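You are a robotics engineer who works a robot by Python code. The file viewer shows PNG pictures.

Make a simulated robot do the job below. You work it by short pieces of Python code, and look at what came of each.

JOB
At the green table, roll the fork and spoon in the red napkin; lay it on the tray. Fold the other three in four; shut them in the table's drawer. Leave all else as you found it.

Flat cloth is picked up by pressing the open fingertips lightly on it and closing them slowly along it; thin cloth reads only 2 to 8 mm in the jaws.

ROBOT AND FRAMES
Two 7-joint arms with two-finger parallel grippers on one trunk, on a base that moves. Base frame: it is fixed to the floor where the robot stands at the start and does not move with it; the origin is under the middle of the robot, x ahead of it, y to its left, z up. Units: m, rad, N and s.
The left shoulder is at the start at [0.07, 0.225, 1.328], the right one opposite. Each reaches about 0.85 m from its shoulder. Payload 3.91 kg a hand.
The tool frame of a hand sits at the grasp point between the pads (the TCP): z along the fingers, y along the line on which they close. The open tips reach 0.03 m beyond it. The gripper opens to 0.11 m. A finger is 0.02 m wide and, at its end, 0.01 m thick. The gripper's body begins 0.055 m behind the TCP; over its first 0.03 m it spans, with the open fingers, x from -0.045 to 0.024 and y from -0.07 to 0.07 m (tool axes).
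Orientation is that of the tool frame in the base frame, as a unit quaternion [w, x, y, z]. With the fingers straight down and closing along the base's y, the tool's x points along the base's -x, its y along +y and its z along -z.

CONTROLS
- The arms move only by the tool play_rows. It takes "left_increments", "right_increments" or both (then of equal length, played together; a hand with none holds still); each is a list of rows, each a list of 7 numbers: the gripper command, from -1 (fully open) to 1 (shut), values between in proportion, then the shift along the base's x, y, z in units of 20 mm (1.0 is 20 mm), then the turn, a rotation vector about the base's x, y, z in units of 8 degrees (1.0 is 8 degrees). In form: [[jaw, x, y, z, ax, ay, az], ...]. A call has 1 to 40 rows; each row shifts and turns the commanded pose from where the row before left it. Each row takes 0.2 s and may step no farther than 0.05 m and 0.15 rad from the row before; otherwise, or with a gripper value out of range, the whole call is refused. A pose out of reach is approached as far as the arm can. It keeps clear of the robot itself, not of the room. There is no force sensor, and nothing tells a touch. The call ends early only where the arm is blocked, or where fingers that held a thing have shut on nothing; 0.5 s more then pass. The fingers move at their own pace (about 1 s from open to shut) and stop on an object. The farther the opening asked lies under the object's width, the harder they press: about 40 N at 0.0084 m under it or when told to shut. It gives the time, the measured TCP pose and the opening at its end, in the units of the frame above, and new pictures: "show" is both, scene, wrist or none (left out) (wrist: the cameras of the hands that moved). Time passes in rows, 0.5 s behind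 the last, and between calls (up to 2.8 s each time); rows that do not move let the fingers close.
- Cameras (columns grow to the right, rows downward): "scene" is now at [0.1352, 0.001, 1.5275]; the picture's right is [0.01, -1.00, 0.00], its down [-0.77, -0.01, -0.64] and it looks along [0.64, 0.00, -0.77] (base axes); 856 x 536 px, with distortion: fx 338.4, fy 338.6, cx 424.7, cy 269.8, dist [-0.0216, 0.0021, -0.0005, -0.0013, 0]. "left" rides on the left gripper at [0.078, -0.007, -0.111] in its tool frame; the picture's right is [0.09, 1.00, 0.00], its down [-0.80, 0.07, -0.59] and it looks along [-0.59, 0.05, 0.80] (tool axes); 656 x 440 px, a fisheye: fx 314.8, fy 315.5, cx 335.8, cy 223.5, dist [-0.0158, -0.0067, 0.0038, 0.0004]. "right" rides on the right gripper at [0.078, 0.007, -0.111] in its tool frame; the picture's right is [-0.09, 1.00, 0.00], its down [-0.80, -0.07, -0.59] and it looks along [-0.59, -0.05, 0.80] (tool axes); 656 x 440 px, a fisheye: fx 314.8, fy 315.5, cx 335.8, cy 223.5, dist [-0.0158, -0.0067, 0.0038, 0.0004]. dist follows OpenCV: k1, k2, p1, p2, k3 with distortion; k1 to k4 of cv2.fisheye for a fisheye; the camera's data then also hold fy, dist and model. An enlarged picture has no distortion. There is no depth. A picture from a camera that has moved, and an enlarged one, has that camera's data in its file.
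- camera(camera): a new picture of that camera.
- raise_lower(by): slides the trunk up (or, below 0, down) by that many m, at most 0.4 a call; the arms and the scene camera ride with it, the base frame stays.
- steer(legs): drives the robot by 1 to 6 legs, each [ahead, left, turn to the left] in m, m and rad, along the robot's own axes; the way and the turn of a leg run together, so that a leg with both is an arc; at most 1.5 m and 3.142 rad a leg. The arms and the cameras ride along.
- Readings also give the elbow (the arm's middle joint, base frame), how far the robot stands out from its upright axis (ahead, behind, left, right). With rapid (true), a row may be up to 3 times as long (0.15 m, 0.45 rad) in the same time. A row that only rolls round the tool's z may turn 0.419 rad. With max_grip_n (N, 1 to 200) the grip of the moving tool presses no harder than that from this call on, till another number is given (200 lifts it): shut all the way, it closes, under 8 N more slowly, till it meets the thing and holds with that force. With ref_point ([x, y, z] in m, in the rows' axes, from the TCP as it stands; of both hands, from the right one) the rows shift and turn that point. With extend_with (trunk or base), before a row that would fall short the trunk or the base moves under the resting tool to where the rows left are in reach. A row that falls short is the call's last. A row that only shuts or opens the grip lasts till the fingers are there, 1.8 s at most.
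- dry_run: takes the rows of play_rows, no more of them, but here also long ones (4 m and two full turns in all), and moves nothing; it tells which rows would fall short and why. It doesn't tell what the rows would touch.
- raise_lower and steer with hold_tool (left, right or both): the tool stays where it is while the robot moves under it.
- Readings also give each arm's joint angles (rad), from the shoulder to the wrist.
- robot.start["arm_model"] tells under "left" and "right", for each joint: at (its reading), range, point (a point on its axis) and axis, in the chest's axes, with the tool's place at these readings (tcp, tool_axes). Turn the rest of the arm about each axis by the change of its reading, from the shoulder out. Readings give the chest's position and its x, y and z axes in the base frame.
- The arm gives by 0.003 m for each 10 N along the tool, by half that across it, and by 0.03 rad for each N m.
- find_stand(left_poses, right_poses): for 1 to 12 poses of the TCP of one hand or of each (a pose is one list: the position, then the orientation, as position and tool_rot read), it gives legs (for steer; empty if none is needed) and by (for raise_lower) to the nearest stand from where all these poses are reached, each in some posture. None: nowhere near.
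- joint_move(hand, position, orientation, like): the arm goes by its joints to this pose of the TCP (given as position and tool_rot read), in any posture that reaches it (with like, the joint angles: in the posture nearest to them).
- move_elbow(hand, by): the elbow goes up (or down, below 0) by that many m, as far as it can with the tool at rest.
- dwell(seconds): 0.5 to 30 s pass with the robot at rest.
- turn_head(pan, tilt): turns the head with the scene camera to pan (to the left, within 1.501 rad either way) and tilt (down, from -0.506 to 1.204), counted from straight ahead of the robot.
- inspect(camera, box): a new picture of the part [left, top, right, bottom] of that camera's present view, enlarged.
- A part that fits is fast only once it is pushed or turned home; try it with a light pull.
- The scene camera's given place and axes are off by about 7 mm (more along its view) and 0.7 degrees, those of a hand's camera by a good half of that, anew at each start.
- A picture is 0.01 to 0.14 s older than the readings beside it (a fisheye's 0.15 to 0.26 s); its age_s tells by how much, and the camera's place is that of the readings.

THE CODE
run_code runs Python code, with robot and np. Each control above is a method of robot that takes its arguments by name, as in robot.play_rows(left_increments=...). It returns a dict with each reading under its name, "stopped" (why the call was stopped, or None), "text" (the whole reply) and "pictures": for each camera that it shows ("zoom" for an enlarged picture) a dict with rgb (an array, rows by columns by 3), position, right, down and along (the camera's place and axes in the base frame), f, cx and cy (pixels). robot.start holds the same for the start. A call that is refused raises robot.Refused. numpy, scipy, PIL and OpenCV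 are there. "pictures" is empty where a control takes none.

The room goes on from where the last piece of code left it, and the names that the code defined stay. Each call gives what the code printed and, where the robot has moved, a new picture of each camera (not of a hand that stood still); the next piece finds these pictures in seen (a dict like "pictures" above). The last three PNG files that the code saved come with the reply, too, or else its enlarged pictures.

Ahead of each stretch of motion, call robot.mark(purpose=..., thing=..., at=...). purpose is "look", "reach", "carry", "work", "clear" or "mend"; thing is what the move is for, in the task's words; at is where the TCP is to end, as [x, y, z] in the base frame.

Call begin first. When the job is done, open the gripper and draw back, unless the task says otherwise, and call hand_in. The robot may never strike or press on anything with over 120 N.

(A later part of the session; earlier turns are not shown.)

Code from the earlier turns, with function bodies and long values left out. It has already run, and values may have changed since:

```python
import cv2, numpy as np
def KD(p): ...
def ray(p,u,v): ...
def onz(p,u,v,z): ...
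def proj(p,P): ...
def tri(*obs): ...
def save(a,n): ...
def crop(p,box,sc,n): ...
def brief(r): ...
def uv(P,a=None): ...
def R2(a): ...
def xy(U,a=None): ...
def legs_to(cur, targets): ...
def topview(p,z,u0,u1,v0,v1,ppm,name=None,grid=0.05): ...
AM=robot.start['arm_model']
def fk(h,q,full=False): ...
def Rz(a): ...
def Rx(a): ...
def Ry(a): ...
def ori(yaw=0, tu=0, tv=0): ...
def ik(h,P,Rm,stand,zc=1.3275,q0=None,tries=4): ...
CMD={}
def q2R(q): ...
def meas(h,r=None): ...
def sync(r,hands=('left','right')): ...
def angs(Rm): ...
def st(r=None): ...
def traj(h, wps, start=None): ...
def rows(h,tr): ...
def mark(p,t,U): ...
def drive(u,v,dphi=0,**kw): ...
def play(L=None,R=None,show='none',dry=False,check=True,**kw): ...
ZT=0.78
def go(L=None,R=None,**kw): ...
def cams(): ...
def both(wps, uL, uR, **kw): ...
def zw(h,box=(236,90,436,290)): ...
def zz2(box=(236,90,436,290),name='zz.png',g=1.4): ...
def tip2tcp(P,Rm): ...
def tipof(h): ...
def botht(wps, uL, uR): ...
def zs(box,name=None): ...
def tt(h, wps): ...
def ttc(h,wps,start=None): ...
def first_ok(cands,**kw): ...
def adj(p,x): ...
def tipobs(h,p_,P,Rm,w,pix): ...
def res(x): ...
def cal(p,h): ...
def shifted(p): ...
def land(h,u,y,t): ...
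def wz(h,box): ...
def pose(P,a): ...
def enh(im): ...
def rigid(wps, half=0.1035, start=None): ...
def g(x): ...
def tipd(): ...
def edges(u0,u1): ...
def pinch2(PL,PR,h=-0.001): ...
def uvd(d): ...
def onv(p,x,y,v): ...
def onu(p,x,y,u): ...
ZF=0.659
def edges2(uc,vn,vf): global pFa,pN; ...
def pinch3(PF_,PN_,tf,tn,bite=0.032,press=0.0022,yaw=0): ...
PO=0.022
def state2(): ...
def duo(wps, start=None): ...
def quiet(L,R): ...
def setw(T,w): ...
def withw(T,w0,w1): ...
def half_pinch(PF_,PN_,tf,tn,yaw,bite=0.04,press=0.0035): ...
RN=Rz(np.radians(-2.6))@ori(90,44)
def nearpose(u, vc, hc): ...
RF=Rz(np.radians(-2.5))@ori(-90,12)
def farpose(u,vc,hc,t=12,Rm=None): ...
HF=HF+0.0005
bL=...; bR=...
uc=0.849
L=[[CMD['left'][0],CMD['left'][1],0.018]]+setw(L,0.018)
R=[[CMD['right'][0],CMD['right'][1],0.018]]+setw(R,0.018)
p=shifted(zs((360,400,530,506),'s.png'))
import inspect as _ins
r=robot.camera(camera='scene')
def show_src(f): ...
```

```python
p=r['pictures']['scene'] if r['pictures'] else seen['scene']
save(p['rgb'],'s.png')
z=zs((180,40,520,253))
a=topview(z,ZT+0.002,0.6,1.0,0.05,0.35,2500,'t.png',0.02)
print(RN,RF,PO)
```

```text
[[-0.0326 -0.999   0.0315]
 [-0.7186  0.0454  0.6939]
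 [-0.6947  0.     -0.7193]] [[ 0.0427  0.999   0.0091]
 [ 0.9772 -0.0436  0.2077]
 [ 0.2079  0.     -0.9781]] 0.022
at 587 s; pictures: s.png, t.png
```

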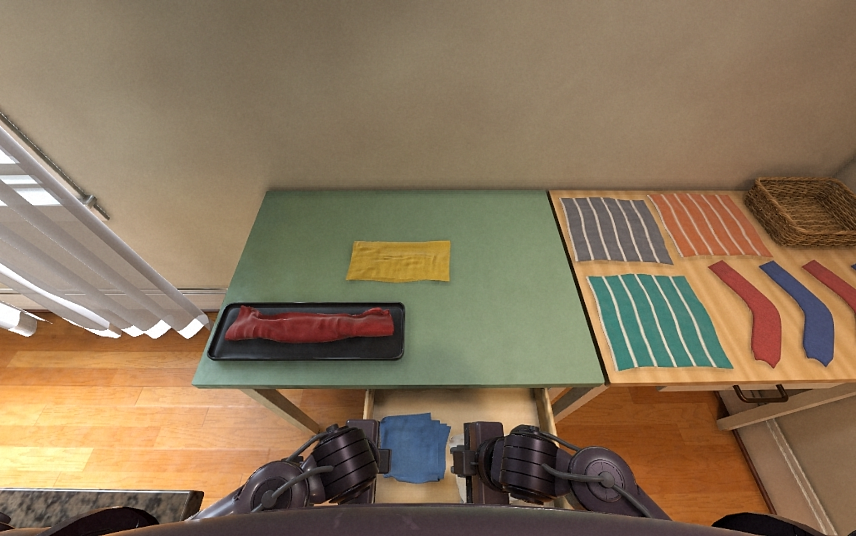

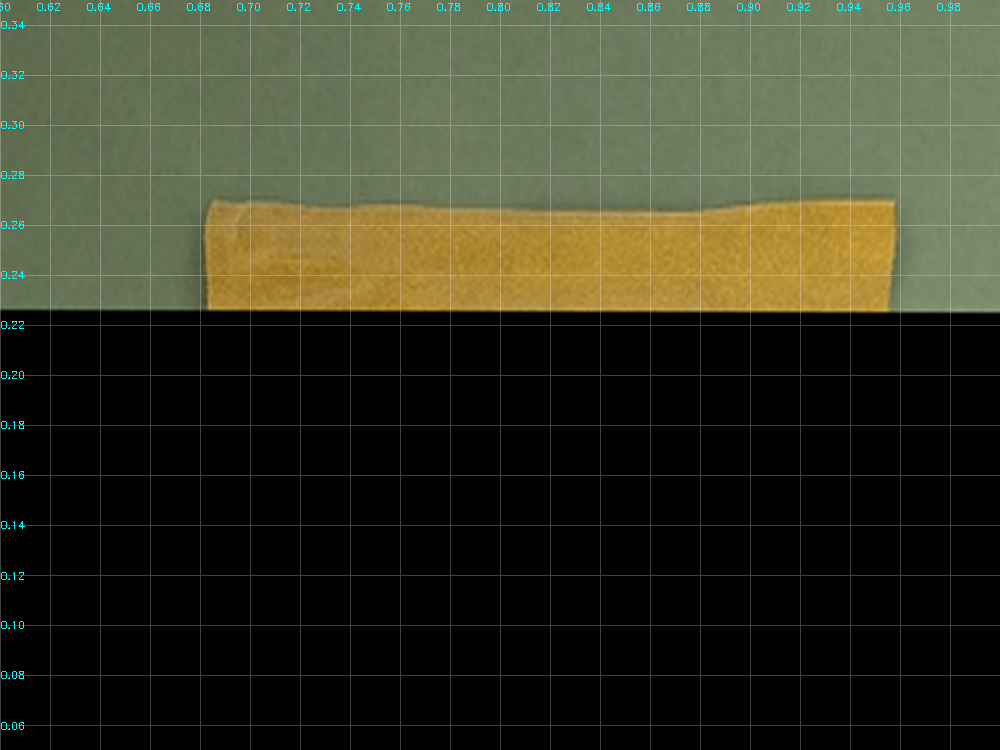

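```python
z=shifted(zs((300,225,480,385)))
save(z['rgb'],'z.png')
a=topview(z,ZT+0.012,0.64,1.0,-0.12,0.30,2200,'t.png',0.02)
z2=zs((290,400,560,536),'h.png')
for stand in [(0.87,-0.385,0.0),(0.87,-0.385,0.1),(0.85,-0.385,0.07)]:
  for tf in (-2,4,8,12):
    Rm=ori(-90,tf);print(stand,'far',tf,ik('left',tip2tcp((0.806,0.255,ZT),Rm),Rm,stand))
  for tn in (30,36,44):
    Rm=ori(90,tn);print(stand,'near',tn,ik('right',tip2tcp((0.806,0.144,ZT+0.004),Rm),Rm,stand))
```

```text
(0.87, -0.385, 0.0) far -2 (np.float64(0.191), array([ 0.98, -0.23, -0.14,  0.12, -0.  , -1.09, -2.87]), array([ 0.72, -0.06,  1.18]))
(0.87, -0.385, 0.0) far 4 (np.float64(0.044), array([ 0.97, -0.23, -0.19,  0.13, -0.01, -1.03, -2.84]), array([ 0.72, -0.07,  1.18]))
(0.87, -0.385, 0.0) far 8 (np.float64(0.002), array([ 0.92, -0.3 ,  0.05,  0.19,  0.43, -0.94,  2.96]), array([ 0.73, -0.08,  1.17]))
(0.87, -0.385, 0.0) far 12 (np.float64(0.0), array([ 0.89, -0.07, -0.69,  0.39, -0.6 , -0.88, -2.05]), array([ 0.68, -0.08,  1.15]))
(0.87, -0.385, 0.0) near 30 (np.float64(0.0), array([ 0.24, -0.21, -0.78,  1.08,  0.61, -0.94,  0.22]), array([ 1.02, -0.23,  1.05]))
(0.87, -0.385, 0.0) near 36 (np.float64(0.0), array([ 0.2 , -0.2 , -0.81,  1.1 ,  0.66, -0.81,  0.22]), array([ 1.02, -0.25,  1.05]))
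(0.87, -0.385, 0.0) near 44 (np.float64(0.001), array([ 0.23, -0.12, -0.99,  1.09,  0.7 , -0.73,  0.39]), array([ 1.04, -0.24,  1.04]))
(0.87, -0.385, 0.1) far -2 (np.float64(0.35), array([ 0.97, -0.31, -0.19,  0.12, -0.  , -1.05, -2.88]), array([ 0.71, -0.09,  1.18]))
(0.87, -0.385, 0.1) far 4 (np.float64(0.206), array([ 0.96, -0.31, -0.24,  0.12, -0.  , -0.99, -2.85]), array([ 0.71, -0.09,  1.18]))
(0.87, -0.385, 0.1) far 8 (np.float64(0.112), array([ 0.95, -0.32, -0.27,  0.12, -0.  , -0.94, -2.82]), array([ 0.71, -0.09,  1.18]))
(0.87, -0.385, 0.1) far 12 (np.float64(0.023), array([ 0.94, -0.31, -0.33,  0.13, -0.02, -0.9 , -2.77]), array([ 0.71, -0.09,  1.18]))
(0.87, -0.385, 0.1) near 30 (np.float64(0.0), array([ 0.2 , -0.14, -0.73,  1.19,  0.65, -0.96,  0.22]), array([ 1.03, -0.23,  1.04]))
(0.87, -0.385, 0.1) near 36 (np.float64(0.0), array([ 0.14, -0.16, -0.72,  1.19,  0.72, -0.81,  0.16]), array([ 1.02, -0.24,  1.04]))
(0.87, -0.385, 0.1) near 44 (np.float64(0.0), array([ 0.1 , -0.16, -0.75,  1.18,  0.76, -0.62,  0.16]), array([ 1.02, -0.26,  1.04]))
(0.85, -0.385, 0.07) far -2 (np.float64(0.341), array([ 0.97, -0.31, -0.19,  0.12, -0.  , -1.06, -2.84]), array([ 0.7 , -0.08,  1.18]))
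(0.85, -0.385, 0.07) far 4 (np.float64(0.197), array([ 0.96, -0.32, -0.24,  0.12, -0.  , -0.99, -2.81]), array([ 0.7 , -0.08,  1.18]))
(0.85, -0.385, 0.07) far 8 (np.float64(0.105), array([ 0.95, -0.32, -0.28,  0.12, -0.01, -0.95, -2.79]), array([ 0.7 , -0.09,  1.18]))
(0.85, -0.385, 0.07) far 12 (np.float64(0.017), array([ 0.94, -0.32, -0.34,  0.13, -0.03, -0.9 , -2.72]), array([ 0.7 , -0.09,  1.18]))
(0.85, -0.385, 0.07) near 30 (np.float64(0.0), array([ 0.18, -0.12, -0.72,  1.22,  0.62, -0.97,  0.21]), array([ 1.02, -0.24,  1.04]))
(0.85, -0.385, 0.07) near 36 (np.float64(0.0), array([ 0.13, -0.12, -0.73,  1.23,  0.68, -0.82,  0.17]), array([ 1.02, -0.25,  1.04]))
(0.85, -0.385, 0.07) near 44 (np.float64(0.0), array([ 0.14, -0.05, -0.87,  1.22,  0.72, -0.71,  0.3 ]), array([ 1.04, -0.25,  1.03]))
at 587 s; pictures: z.png, t.png, h.png
```

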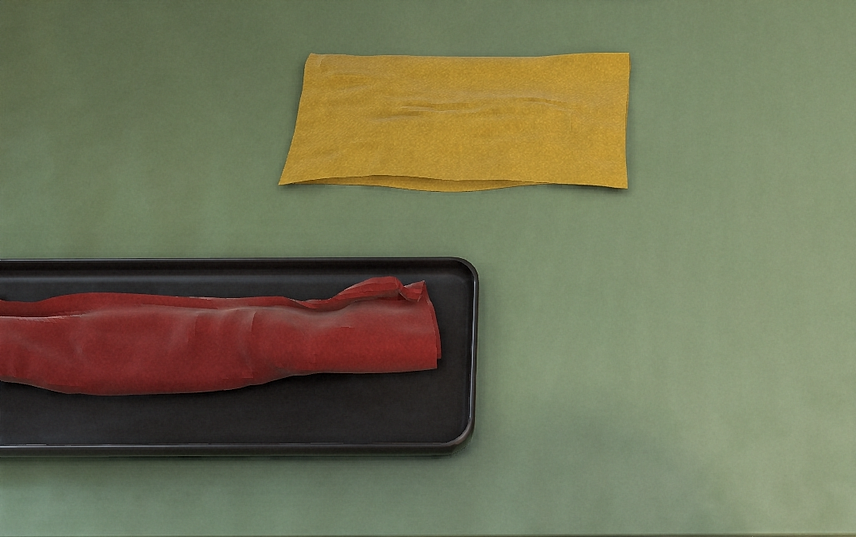

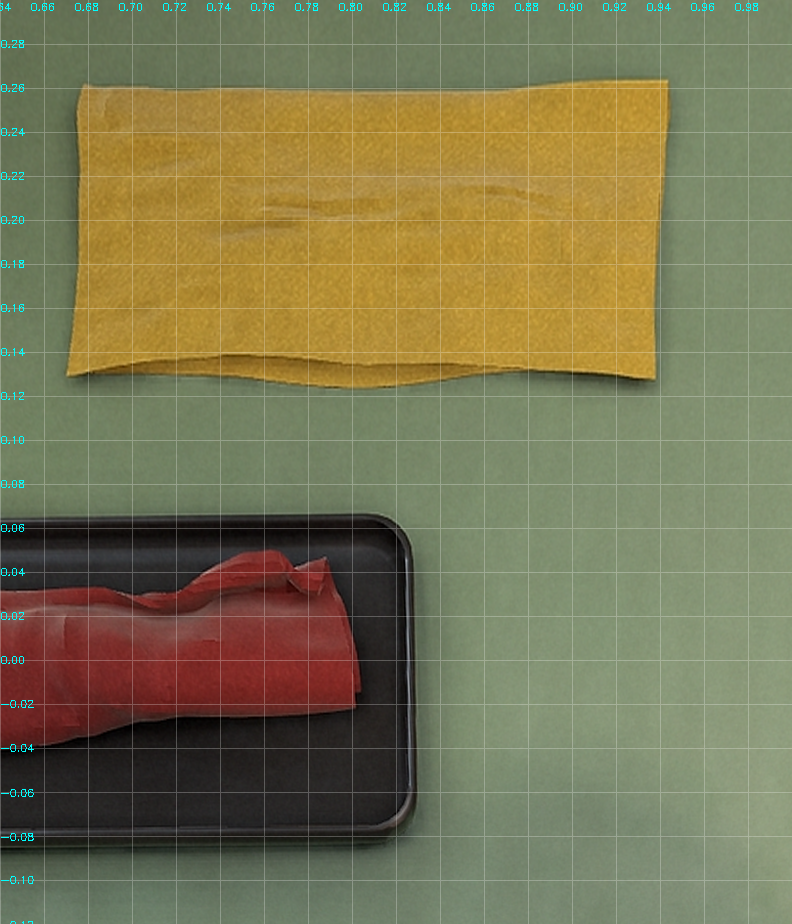

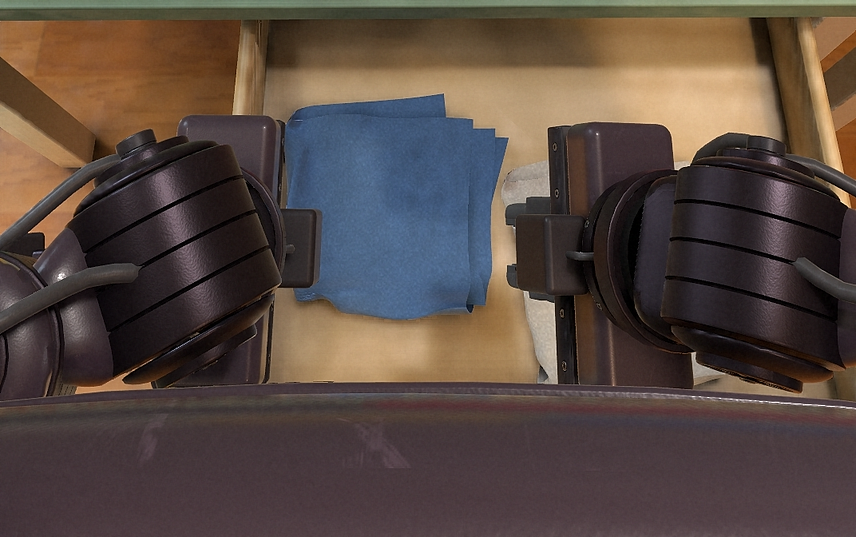

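```python
mark('reach','yellow napkin',(0.806,0.137,ZT+0.026))
r=drive(0.87,-0.385,0.0)
print(AM['right']['range'])
uc=0.806
print(np.round(state2(),3))
for mid,end in [((7,(0.84,-0.01,ZT+0.11),-45,0.075,-4,26,12),(8,(uc,0.197,ZT+0.045),-90,0.066,-16,36,0)),
                ((7,(0.83,-0.0,ZT+0.11),-45,0.075,-4,26,12),(8,(uc,0.197,ZT+0.045),-90,0.064,-14,38,0))]:
    L,R=duo([mid,end]);L=withw(L,0.018,0.04);R=withw(R,0.018,0.04)
    d=play(L,R,dry=True)
for tf,tn in ((12,38),(10,38),(12,40),(10,36),(12,42)):
    Rf=ori(-90,tf);Rn=ori(90,tn)
    L2=traj('left',[(4,tip2tcp((uc,0.262,ZT),Rf),Rf,0.04)],start=L[-1]);R2_=traj('right',[(4,tip2tcp((uc,0.144,ZT+0.003),Rn),Rn,0.04)],start=R[-1])
    print(tf,tn,quiet(L+L2,R+R2_)[:400])
```

```text
t 588.3 stop None stand [ 0.866 -0.385] 0.001 chest z 1.3276
  left [ 0.7634 -0.1787  0.8609] [ 0.2  7.8 -0. ] err mm [0. 0. 0.] w 0.018 q [-0.38  0.7  -0.84  2.26 -0.07 -1.42 -0.47] elb [ 0.46 -0.39  1.1 ]
  right [ 0.9232 -0.1789  0.8591] [-179.6    7.6   20.1] err mm [0. 0. 0.] w 0.0181 q [-0.58  0.53 -0.48  2.22 -0.64 -1.04 -0.26] elb [ 1.23 -0.44  1.1 ]
[[-1.15192, 2.96706], [-0.40143, 2.56563], [-2.56563, 2.56563], [0.03491, 2.51327], [-1.46608, 1.46608], [-2.00713, 2.00713], [-3.00197, 3.00197]]
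[ 0.839 -0.176  0.839 -0.155  0.076  0.063 20.063  7.769  0.407  0.529 -0.   ]
left rows 15 max step 0.034 0.119
right rows 15 max step 0.0344 0.119
every row is in reach
left rows 15 max step 0.0363 0.119
right rows 15 max step 0.0317 0.119
every row is in reach
12 38 every row is in reach
10 38 every row is in reach
12 40 every row is in reach
10 36 every row is in reach
12 42 every row is in reach
at 588 s; pictures: scene, right, left
```

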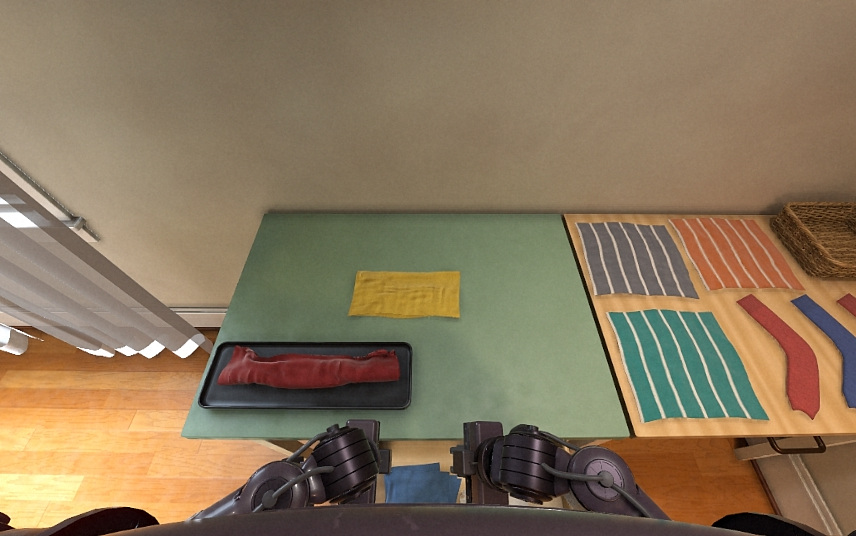

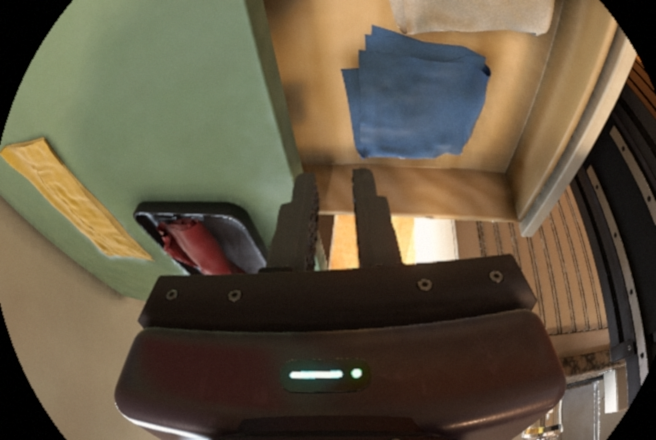

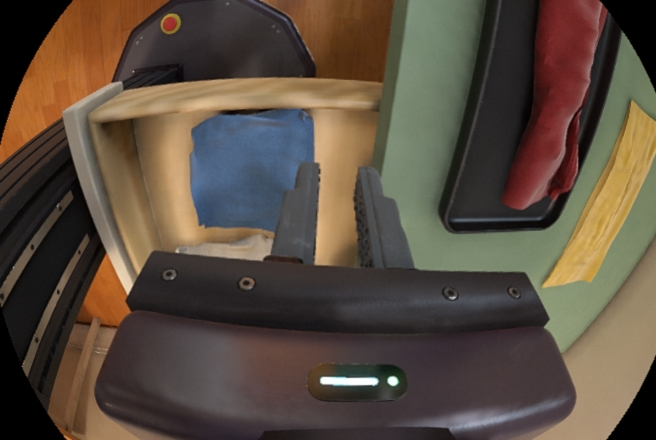

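```python
L,R=duo([(7,(0.83,-0.0,ZT+0.11),-45,0.075,-4,26,12),(8,(uc,0.201,ZT+0.04),-90,0.062,-13,38,0)]);L=withw(L,0.018,0.04);R=withw(R,0.018,0.04)
r=go(L,R)
edges2(uc,0.131,0.268)
```

```text
left rows 15 max step 0.0362 0.119
right rows 15 max step 0.0331 0.119
every row is in reach
NOTE ["left joints allow a turn about the tool's z of: [2.618, -1.745]", "right joints allow a turn about the tool's z of: [0.175, -6.283]"]
t 592.7 stop None stand [ 0.866 -0.385] 0.001 chest z 1.3269
  left [0.8068 0.2576 0.8407] [-89.8  12.8  -0.1] err mm [ 0.8 -0.4 -0.7] w 0.04 q [ 0.77 -0.04 -0.52  0.67 -0.52 -1.1  -2.19] elb [ 0.66 -0.1   1.12]
  right [0.806  0.1254 0.8379] [89.9 38.1 -0.1] err mm [ 0.  -0.1  0.6] w 0.0403 q [ 0.26 -0.05 -1.    1.26  0.69 -0.96  0.36] elb [ 1.06 -0.23  1.04]
at 593 s; pictures: scene, right, left, a.png
```

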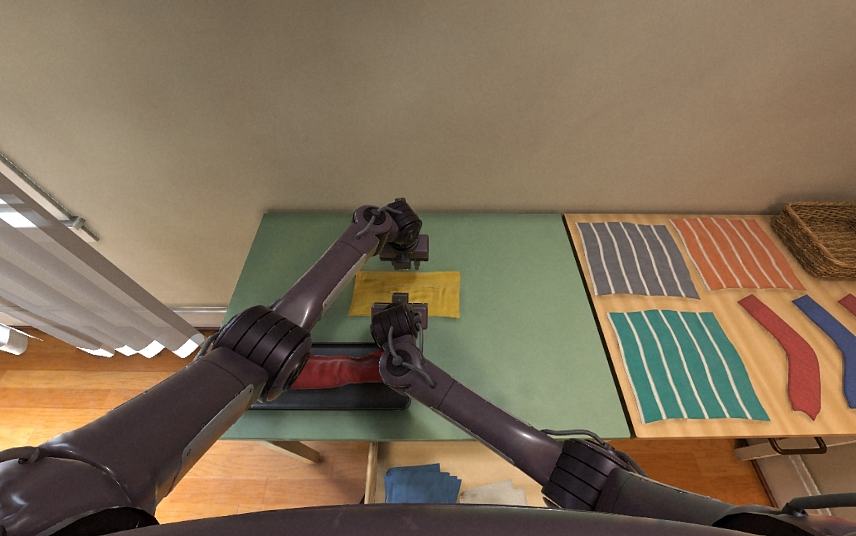

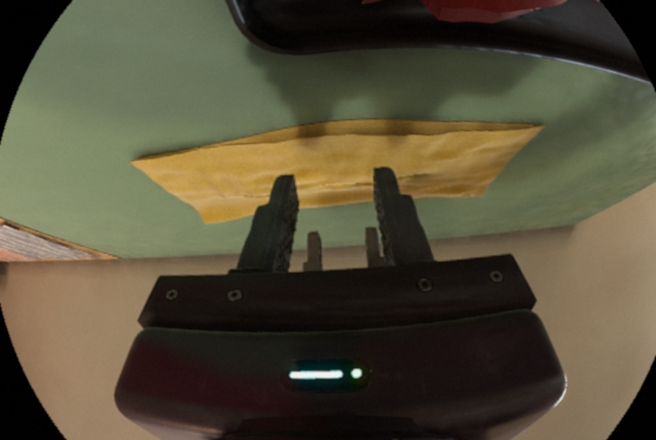

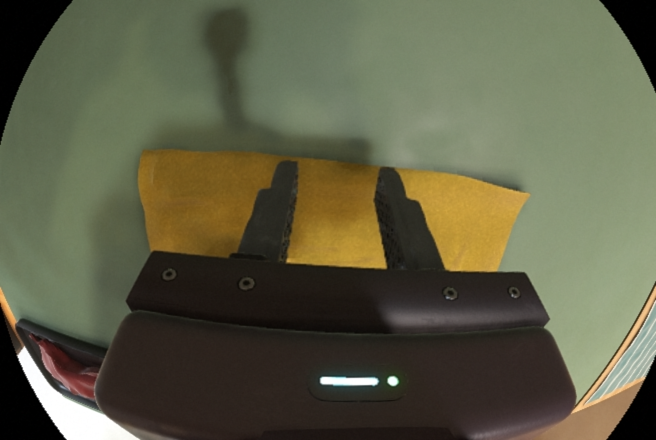

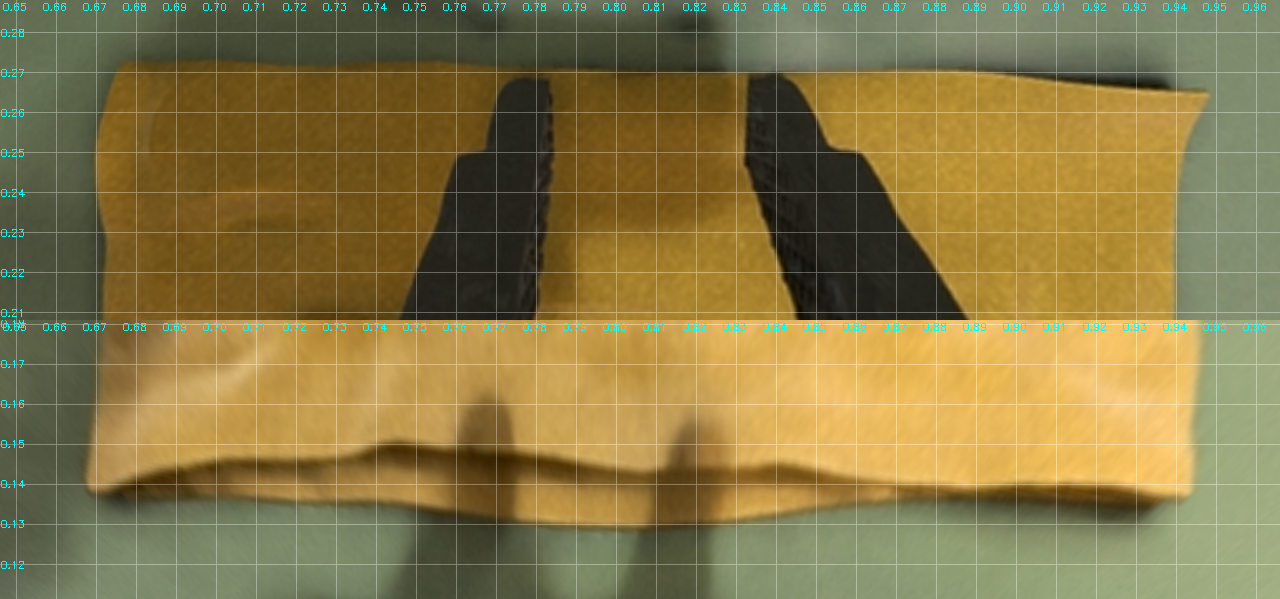

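```python
tn=39;tf=12
PFy=(0.808,0.255+0.0098);PNy=(0.804,0.137+0.01*np.cos(np.radians(tn)))
mark('reach','yellow napkin',(0.804,0.126,ZT+0.026))
r=half_pinch(PFy,PNy,tf,tn,-1.0)
zz2()
```

```text
left rows 11 max step 0.0076 0.008
right rows 11 max step 0.007 0.008
every row is in reach
NOTE ["left joints allow a turn about the tool's z of: [0.873, -1.571]", "right joints allow a turn about the tool's z of: [0.0, -6.109]"]
t 600.8 stop None stand [ 0.866 -0.385] 0.001 chest z 1.3269
  left [0.8099 0.2592 0.8128] [-90.9  12.3  -0.3] err mm [2.  0.7 3.2] w 0.0241 q [ 0.84 -0.11 -0.55  0.43 -0.44 -0.98 -2.28] elb [ 0.68 -0.08  1.14]
  right [0.8034 0.1258 0.8104] [89.1 39.2 -1. ] err mm [-0.3 -0.1  3.4] w 0.0238 q [ 0.26 -0.1  -1.    1.14  0.68 -0.86  0.41] elb [ 1.04 -0.23  1.04]
at 601 s; pictures: scene, right, left, zz.png
```

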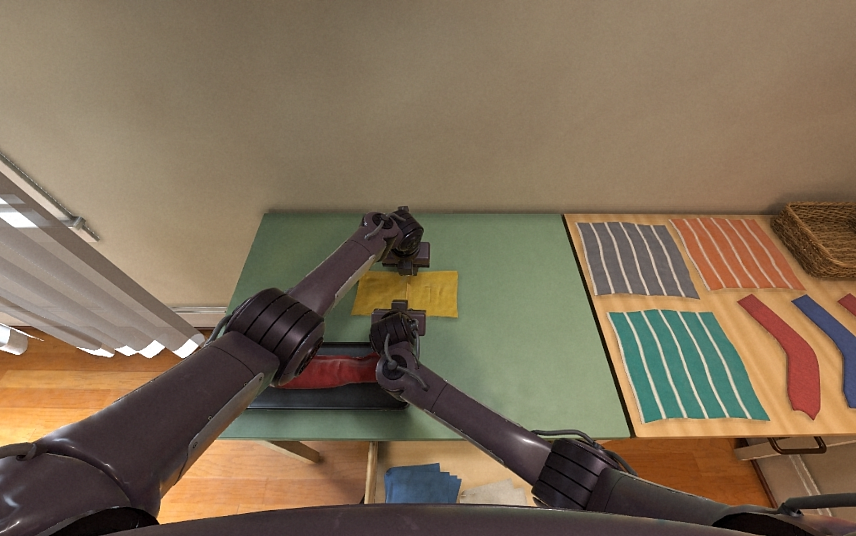

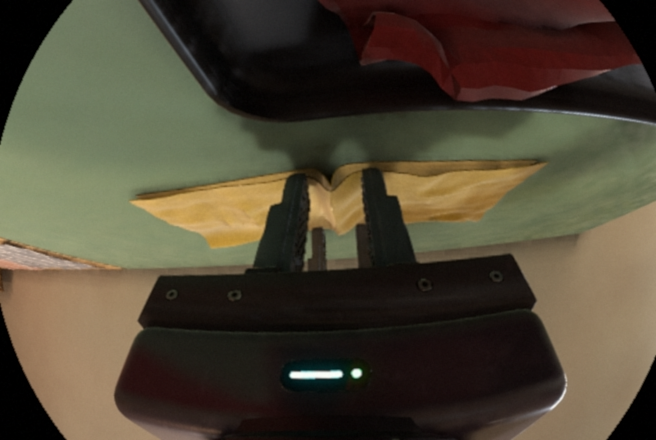

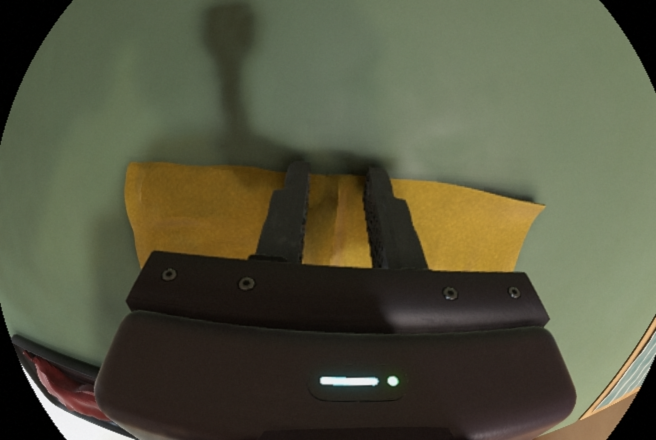

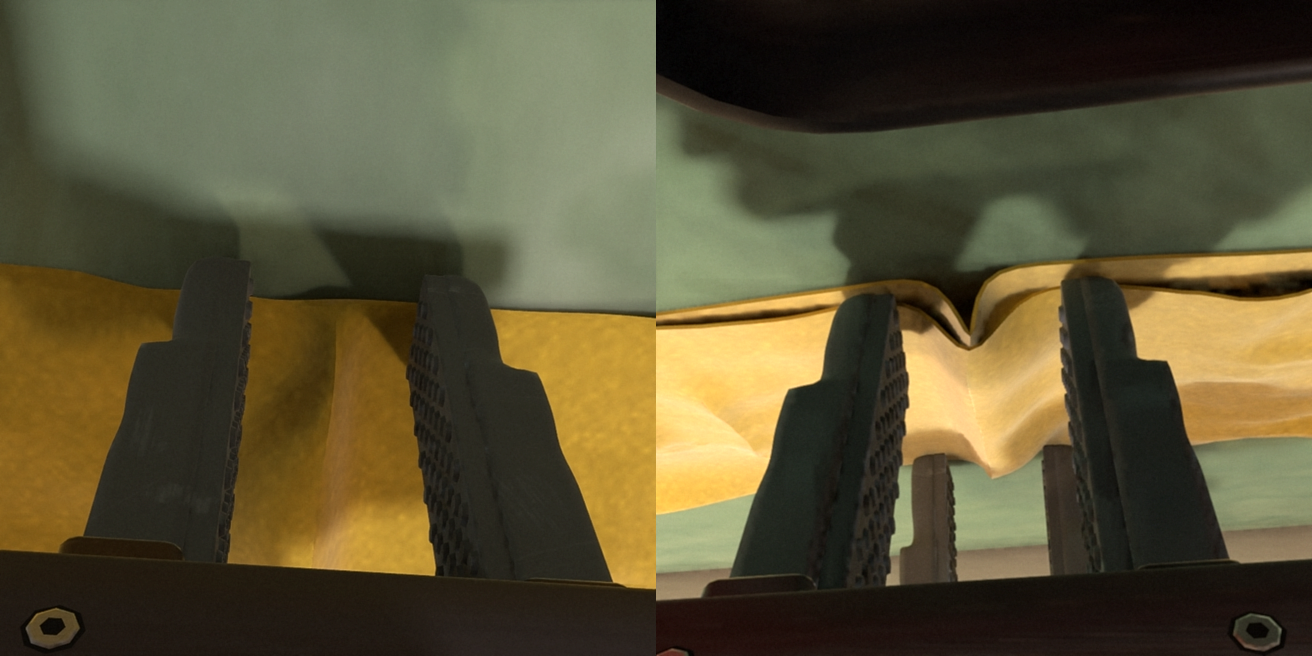

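```python
r=go(traj('left',[(6,None,None,0.0),(1,None,None,None)]),traj('right',[(6,None,None,0.0),(1,None,None,None)]),max_grip_n=40)
zz2()
S=state2();print(np.round(S,4))
```

```text
left rows 7 max step 0.0 0.0
right rows 7 max step 0.0 0.0
every row is in reach
NOTE ["left joints allow a turn about the tool's z of: [0.873, -1.571]", "right joints allow a turn about the tool's z of: [0.0, -6.109]"]
t 608.4 stop None stand [ 0.866 -0.385] 0.001 chest z 1.3269
  left [0.8106 0.2592 0.8129] [-90.9  11.9  -0.4] err mm [2.7 0.6 3.3] w 0.0051 q [ 0.85 -0.11 -0.55  0.41 -0.44 -0.97 -2.28] elb [ 0.68 -0.08  1.14]
  right [0.8038 0.1259 0.8104] [89.  39.3 -0.4] err mm [ 0.1 -0.   3.4] w 0.002 q [ 0.25 -0.09 -0.99  1.14  0.67 -0.86  0.42] elb [ 1.05 -0.23  1.04]
[  0.8059   0.2014   0.789  -91.8839   0.0617 -12.      39.       0.       0.8839   0.8839   0.0009]
at 608 s; pictures: scene, right, left, zz.png
```

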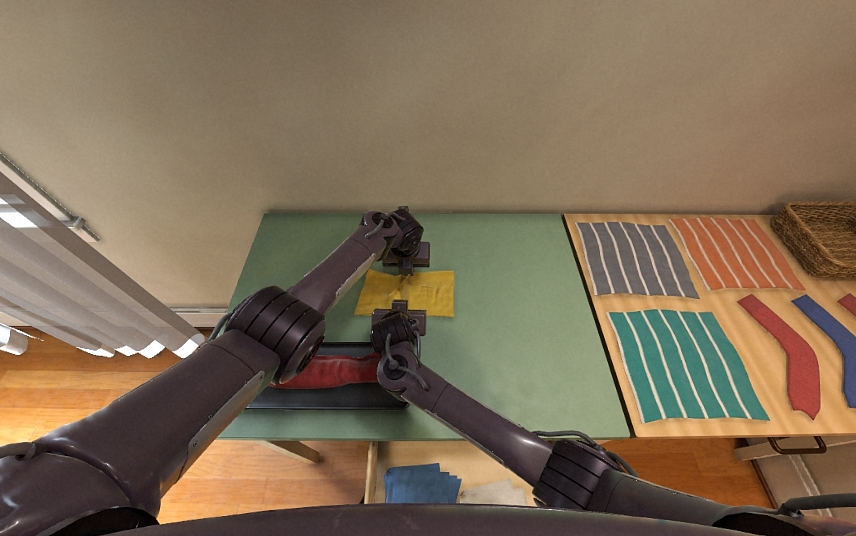

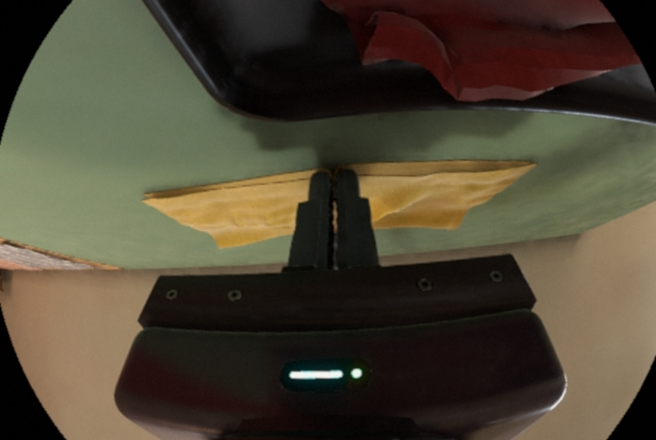

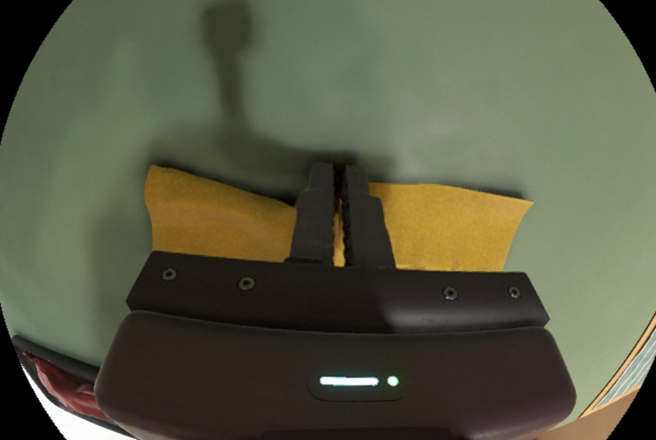

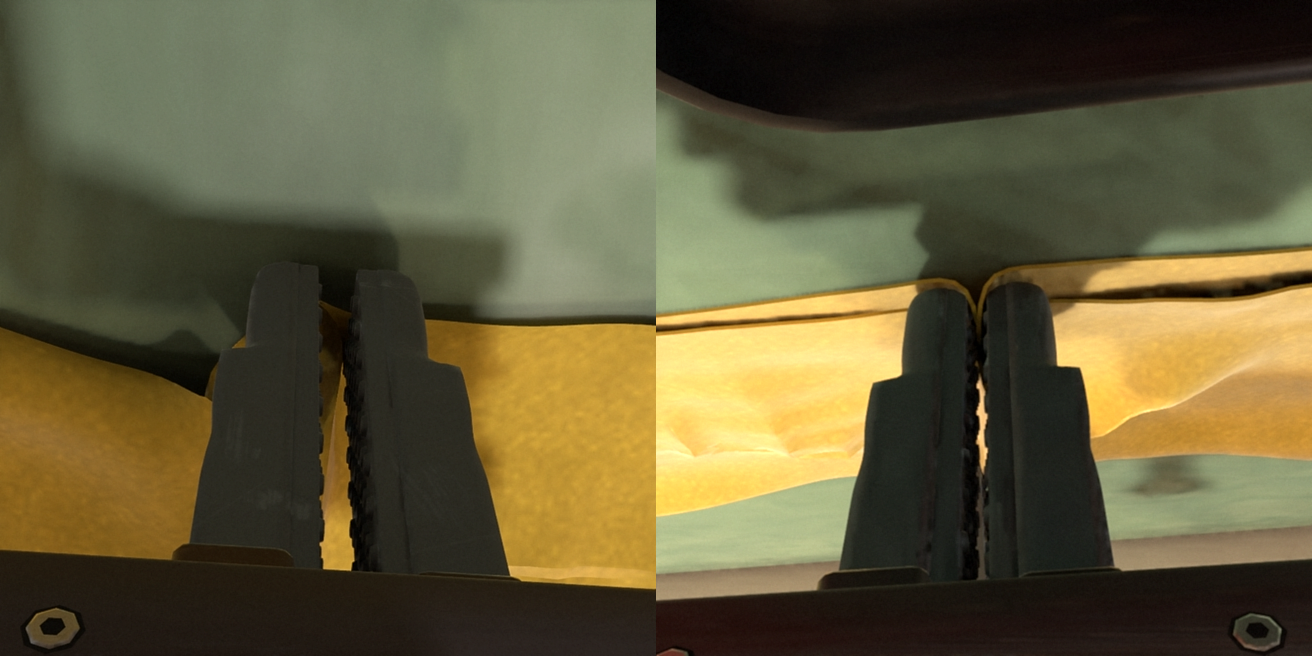

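```python
HF=S[4]+0.0015
mark('work','yellow napkin',(S[0],S[1]-0.09,ZT+0.175))
L,R=duo([(3,(S[0],S[1],ZT+0.035),S[3],HF,-13,39,0),(8,(S[0],S[1]-0.02,ZT+0.158),S[3]+5,HF,-14,40,0)])
r=go(L,R)
zz2((186,60,486,360))
zs((300,230,520,368),'z.png')
```

```text
left rows 11 max step 0.0201 0.017
right rows 11 max step 0.0201 0.017
every row is in reach
NOTE ["left joints allow a turn about the tool's z of: [2.793, -1.745]", "right joints allow a turn about the tool's z of: [0.873, -3.491]"]
t 611.2 stop None stand [ 0.866 -0.385] 0.001 chest z 1.327
  left [0.8031 0.2384 0.9594] [-86.7  13.8   0.7] err mm [ 0.3 -0.8  0.1] w 0.0016 q [ 0.65 -0.08 -0.26  1.14 -0.79 -1.54 -2.03] elb [ 0.67 -0.12  1.1 ]
  right [0.8106 0.1039 0.9547] [92.4 39.6  1.6] err mm [ 0.5 -0.3 -0.2] w 0.002 q [ 0.4   0.08 -1.2   1.64  1.05 -1.29  0.11] elb [ 1.09 -0.19  1.05]
at 614 s; pictures: scene, right, left, zz.png, z.png
```

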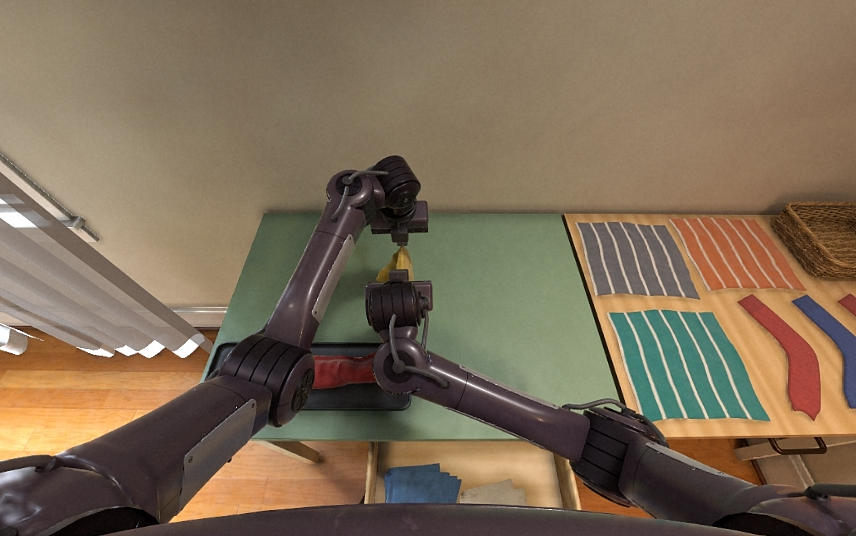

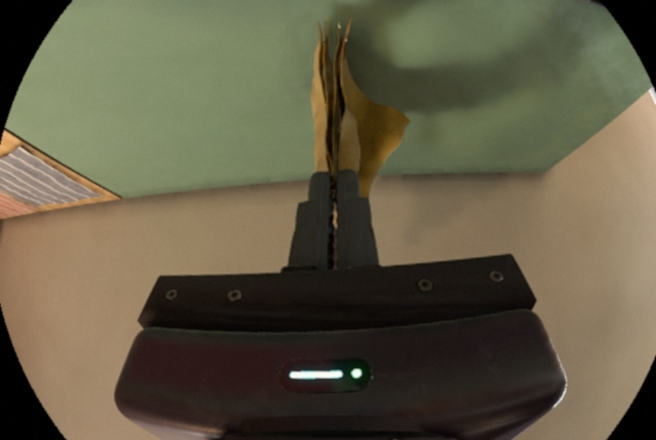

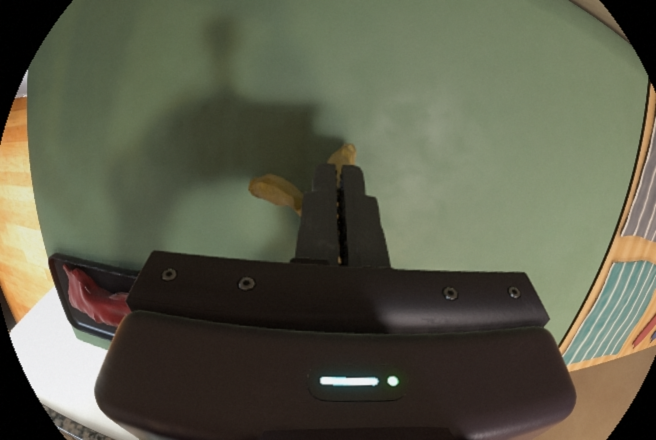

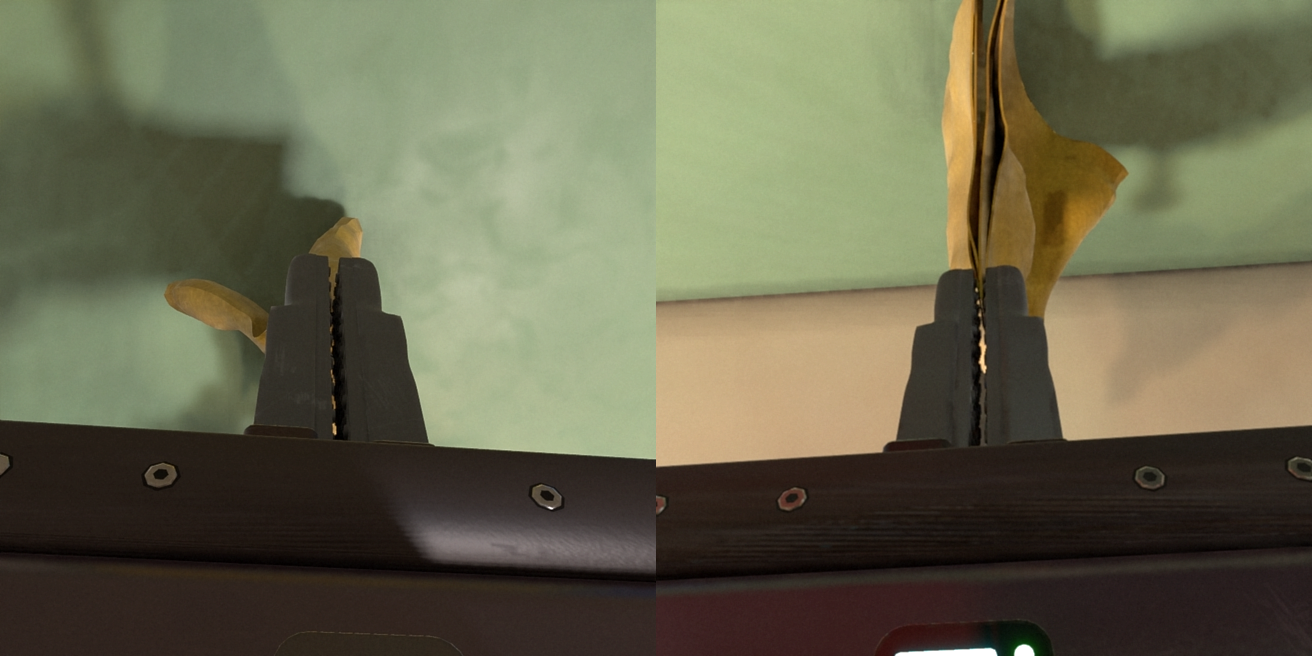

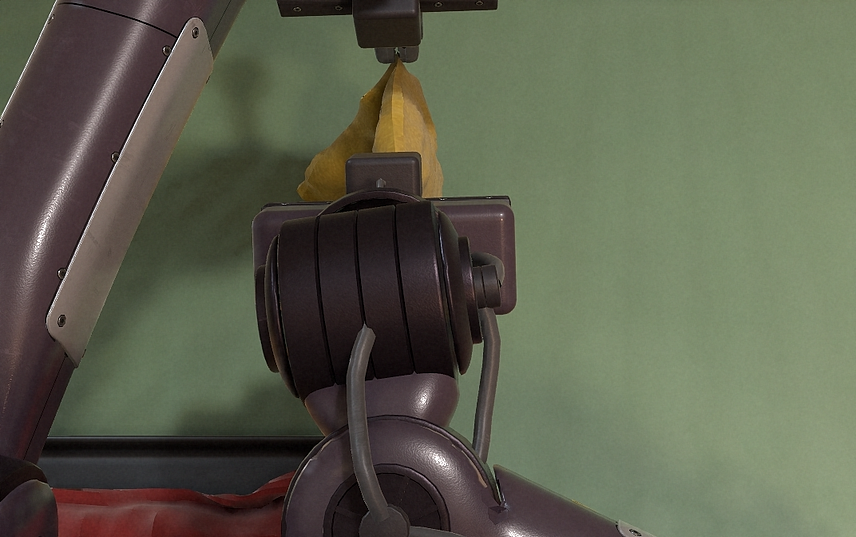

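```python
mark('carry','yellow napkin',(1.07,-0.33,ZF+0.055))
r=drive(1.02,-0.49,0.0)
z=shifted(zs((300,370,540,520),'z.png'))
a=topview(z,ZF+0.004,0.74,1.17,-0.39,-0.10,2500,'t.png',0.02)
print(np.round(state2(),4))
```

```text
t 615.9 stop None stand [ 1.016 -0.486] 0.004 chest z 1.3271
  left [0.9577 0.1342 0.9594] [-86.8  13.8   0.7] err mm [0. 0. 0.] w 0.0016 q [ 0.65 -0.08 -0.26  1.14 -0.79 -1.54 -2.03] elb [ 0.82 -0.23  1.1 ]
  right [ 0.9649 -0.0004  0.9549] [92.6 39.9  2.1] err mm [0. 0. 0.] w 0.002 q [ 0.38  0.08 -1.19  1.64  1.03 -1.28  0.11] elb [ 1.25 -0.3   1.05]
[  0.9608   0.0765   0.938  -86.9646   0.063  -13.8384  39.897    0.0968   0.207    0.2661  -0.    ]
at 617 s; pictures: scene, right, left, z.png, t.png
```

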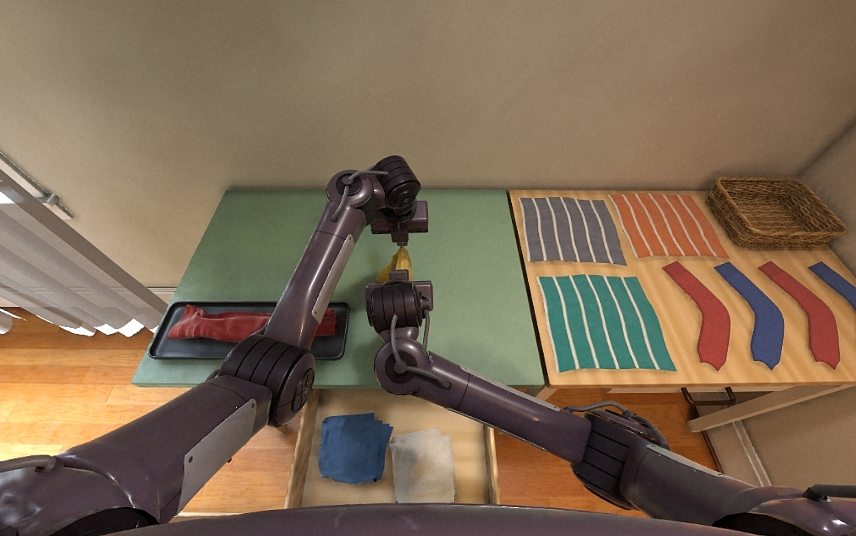

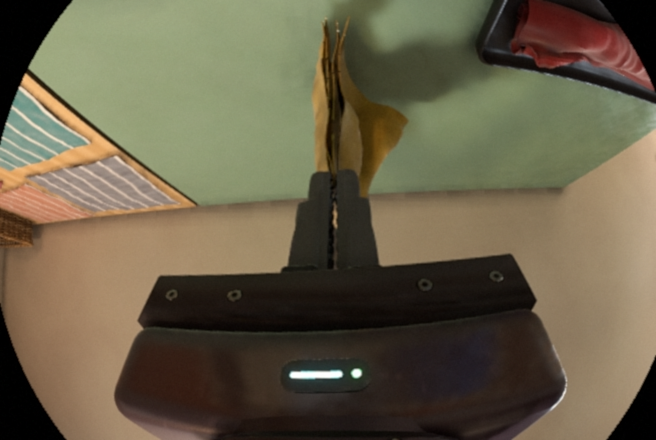

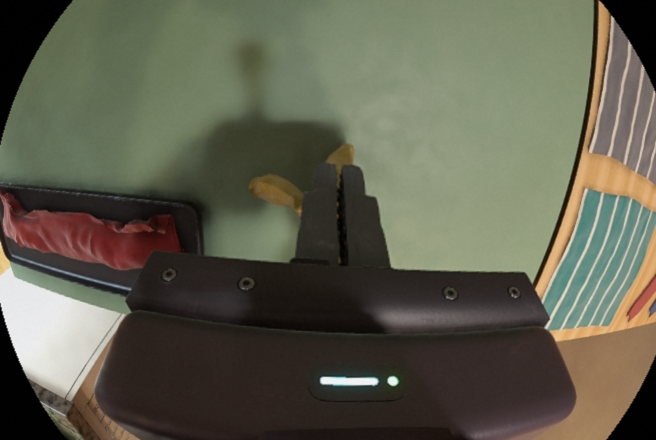

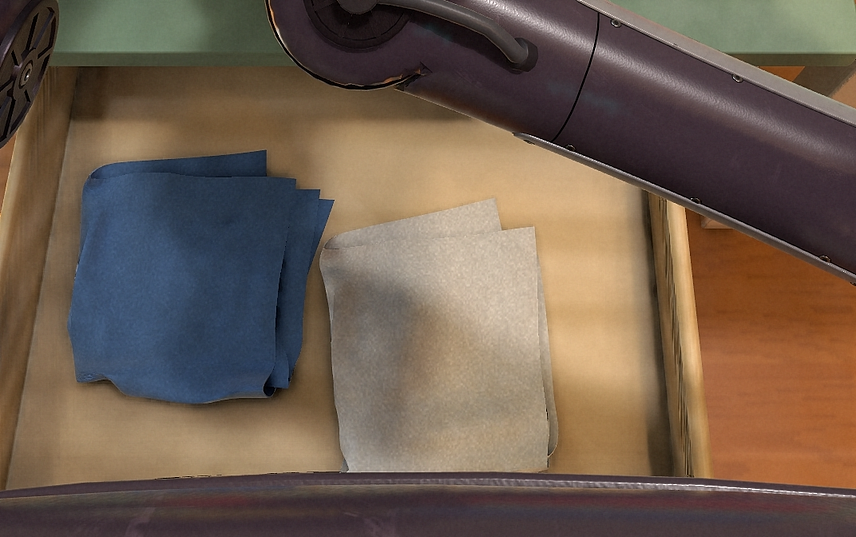

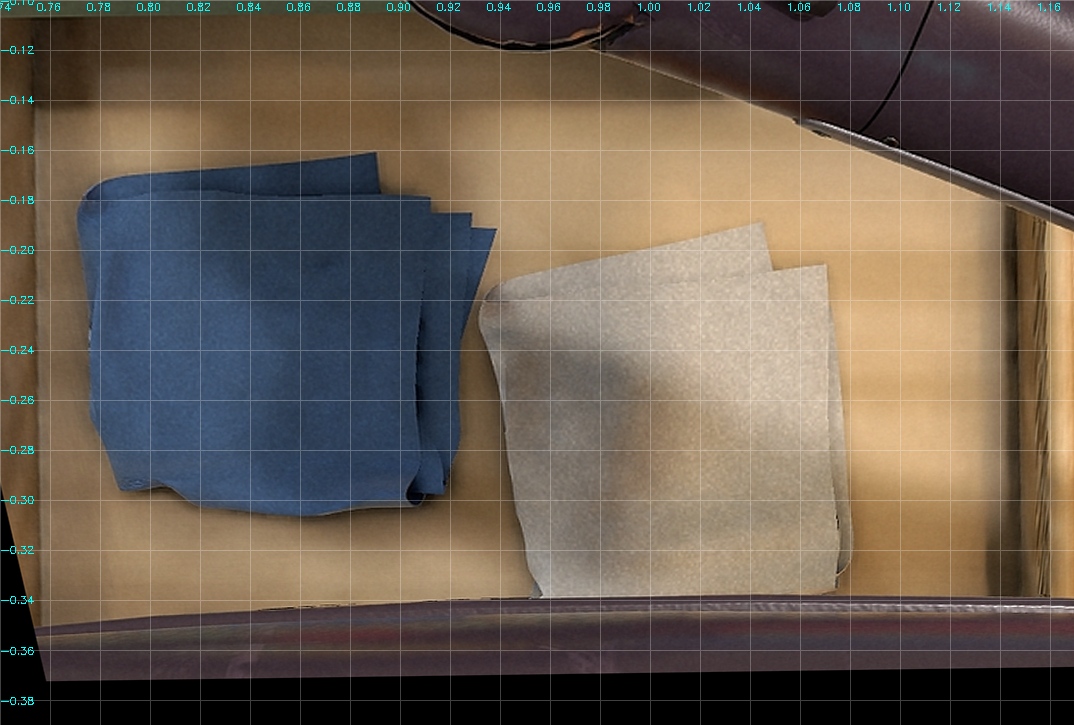

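```python
ucd=1.012;bL,bR=6,18
L,R=duo([(7,(0.985,0.0,ZT+0.16),-45,HF+0.0005,-6,30,10),(7,(ucd,-0.06,ZT+0.155),0,HF+0.001,bL,bR,14)])
L2,R2_=duo([(7,(0.985,0.0,ZT+0.16),-45,HF+0.0005,-6,30,10),(7,(ucd,-0.06,ZT+0.155),0,HF+0.001,bL,bR,14),(5,(ucd,-0.156,ZF+0.165),0,HF+0.001,bL,bR,18),(5,(ucd,-0.2,ZF+0.115),0,HF+0.001,bL,bR,16),(8,(ucd,-0.33,ZF+0.03),0,HF+0.001,bL,bR,6)])
print(quiet(L2,R2_))
r=go(L,R)
zz2((186,0,486,300))
zs((340,230,520,343),'z.png');
```

```text
every row is in reach
left rows 14 max step 0.0157 0.112
right rows 14 max step 0.0152 0.112
every row is in reach
NOTE ["left joints allow a turn about the tool's z of: [1.222, -0.698]", "right joints allow a turn about the tool's z of: [2.269, -4.363]"]
t 623.8 stop None stand [ 1.016 -0.486] 0.004 chest z 1.3269
  left [ 0.9461 -0.0651  0.9562] [-0.  13.9 -6.1] err mm [ 0.7  0.2 -0. ] w 0.0016 q [-0.1  -0.01 -0.34  2.04 -0.21 -1.68 -1.05] elb [ 0.8  -0.43  1.03]
  right [ 1.0834 -0.0649  0.9557] [179.7  13.7  18.3] err mm [0.4 0.2 0.4] w 0.002 q [ 0.88  0.75 -1.21  1.97 -1.18 -0.54  0.88] elb [ 1.43 -0.24  1.18]
at 625 s; pictures: scene, right, left, zz.png, z.png
```

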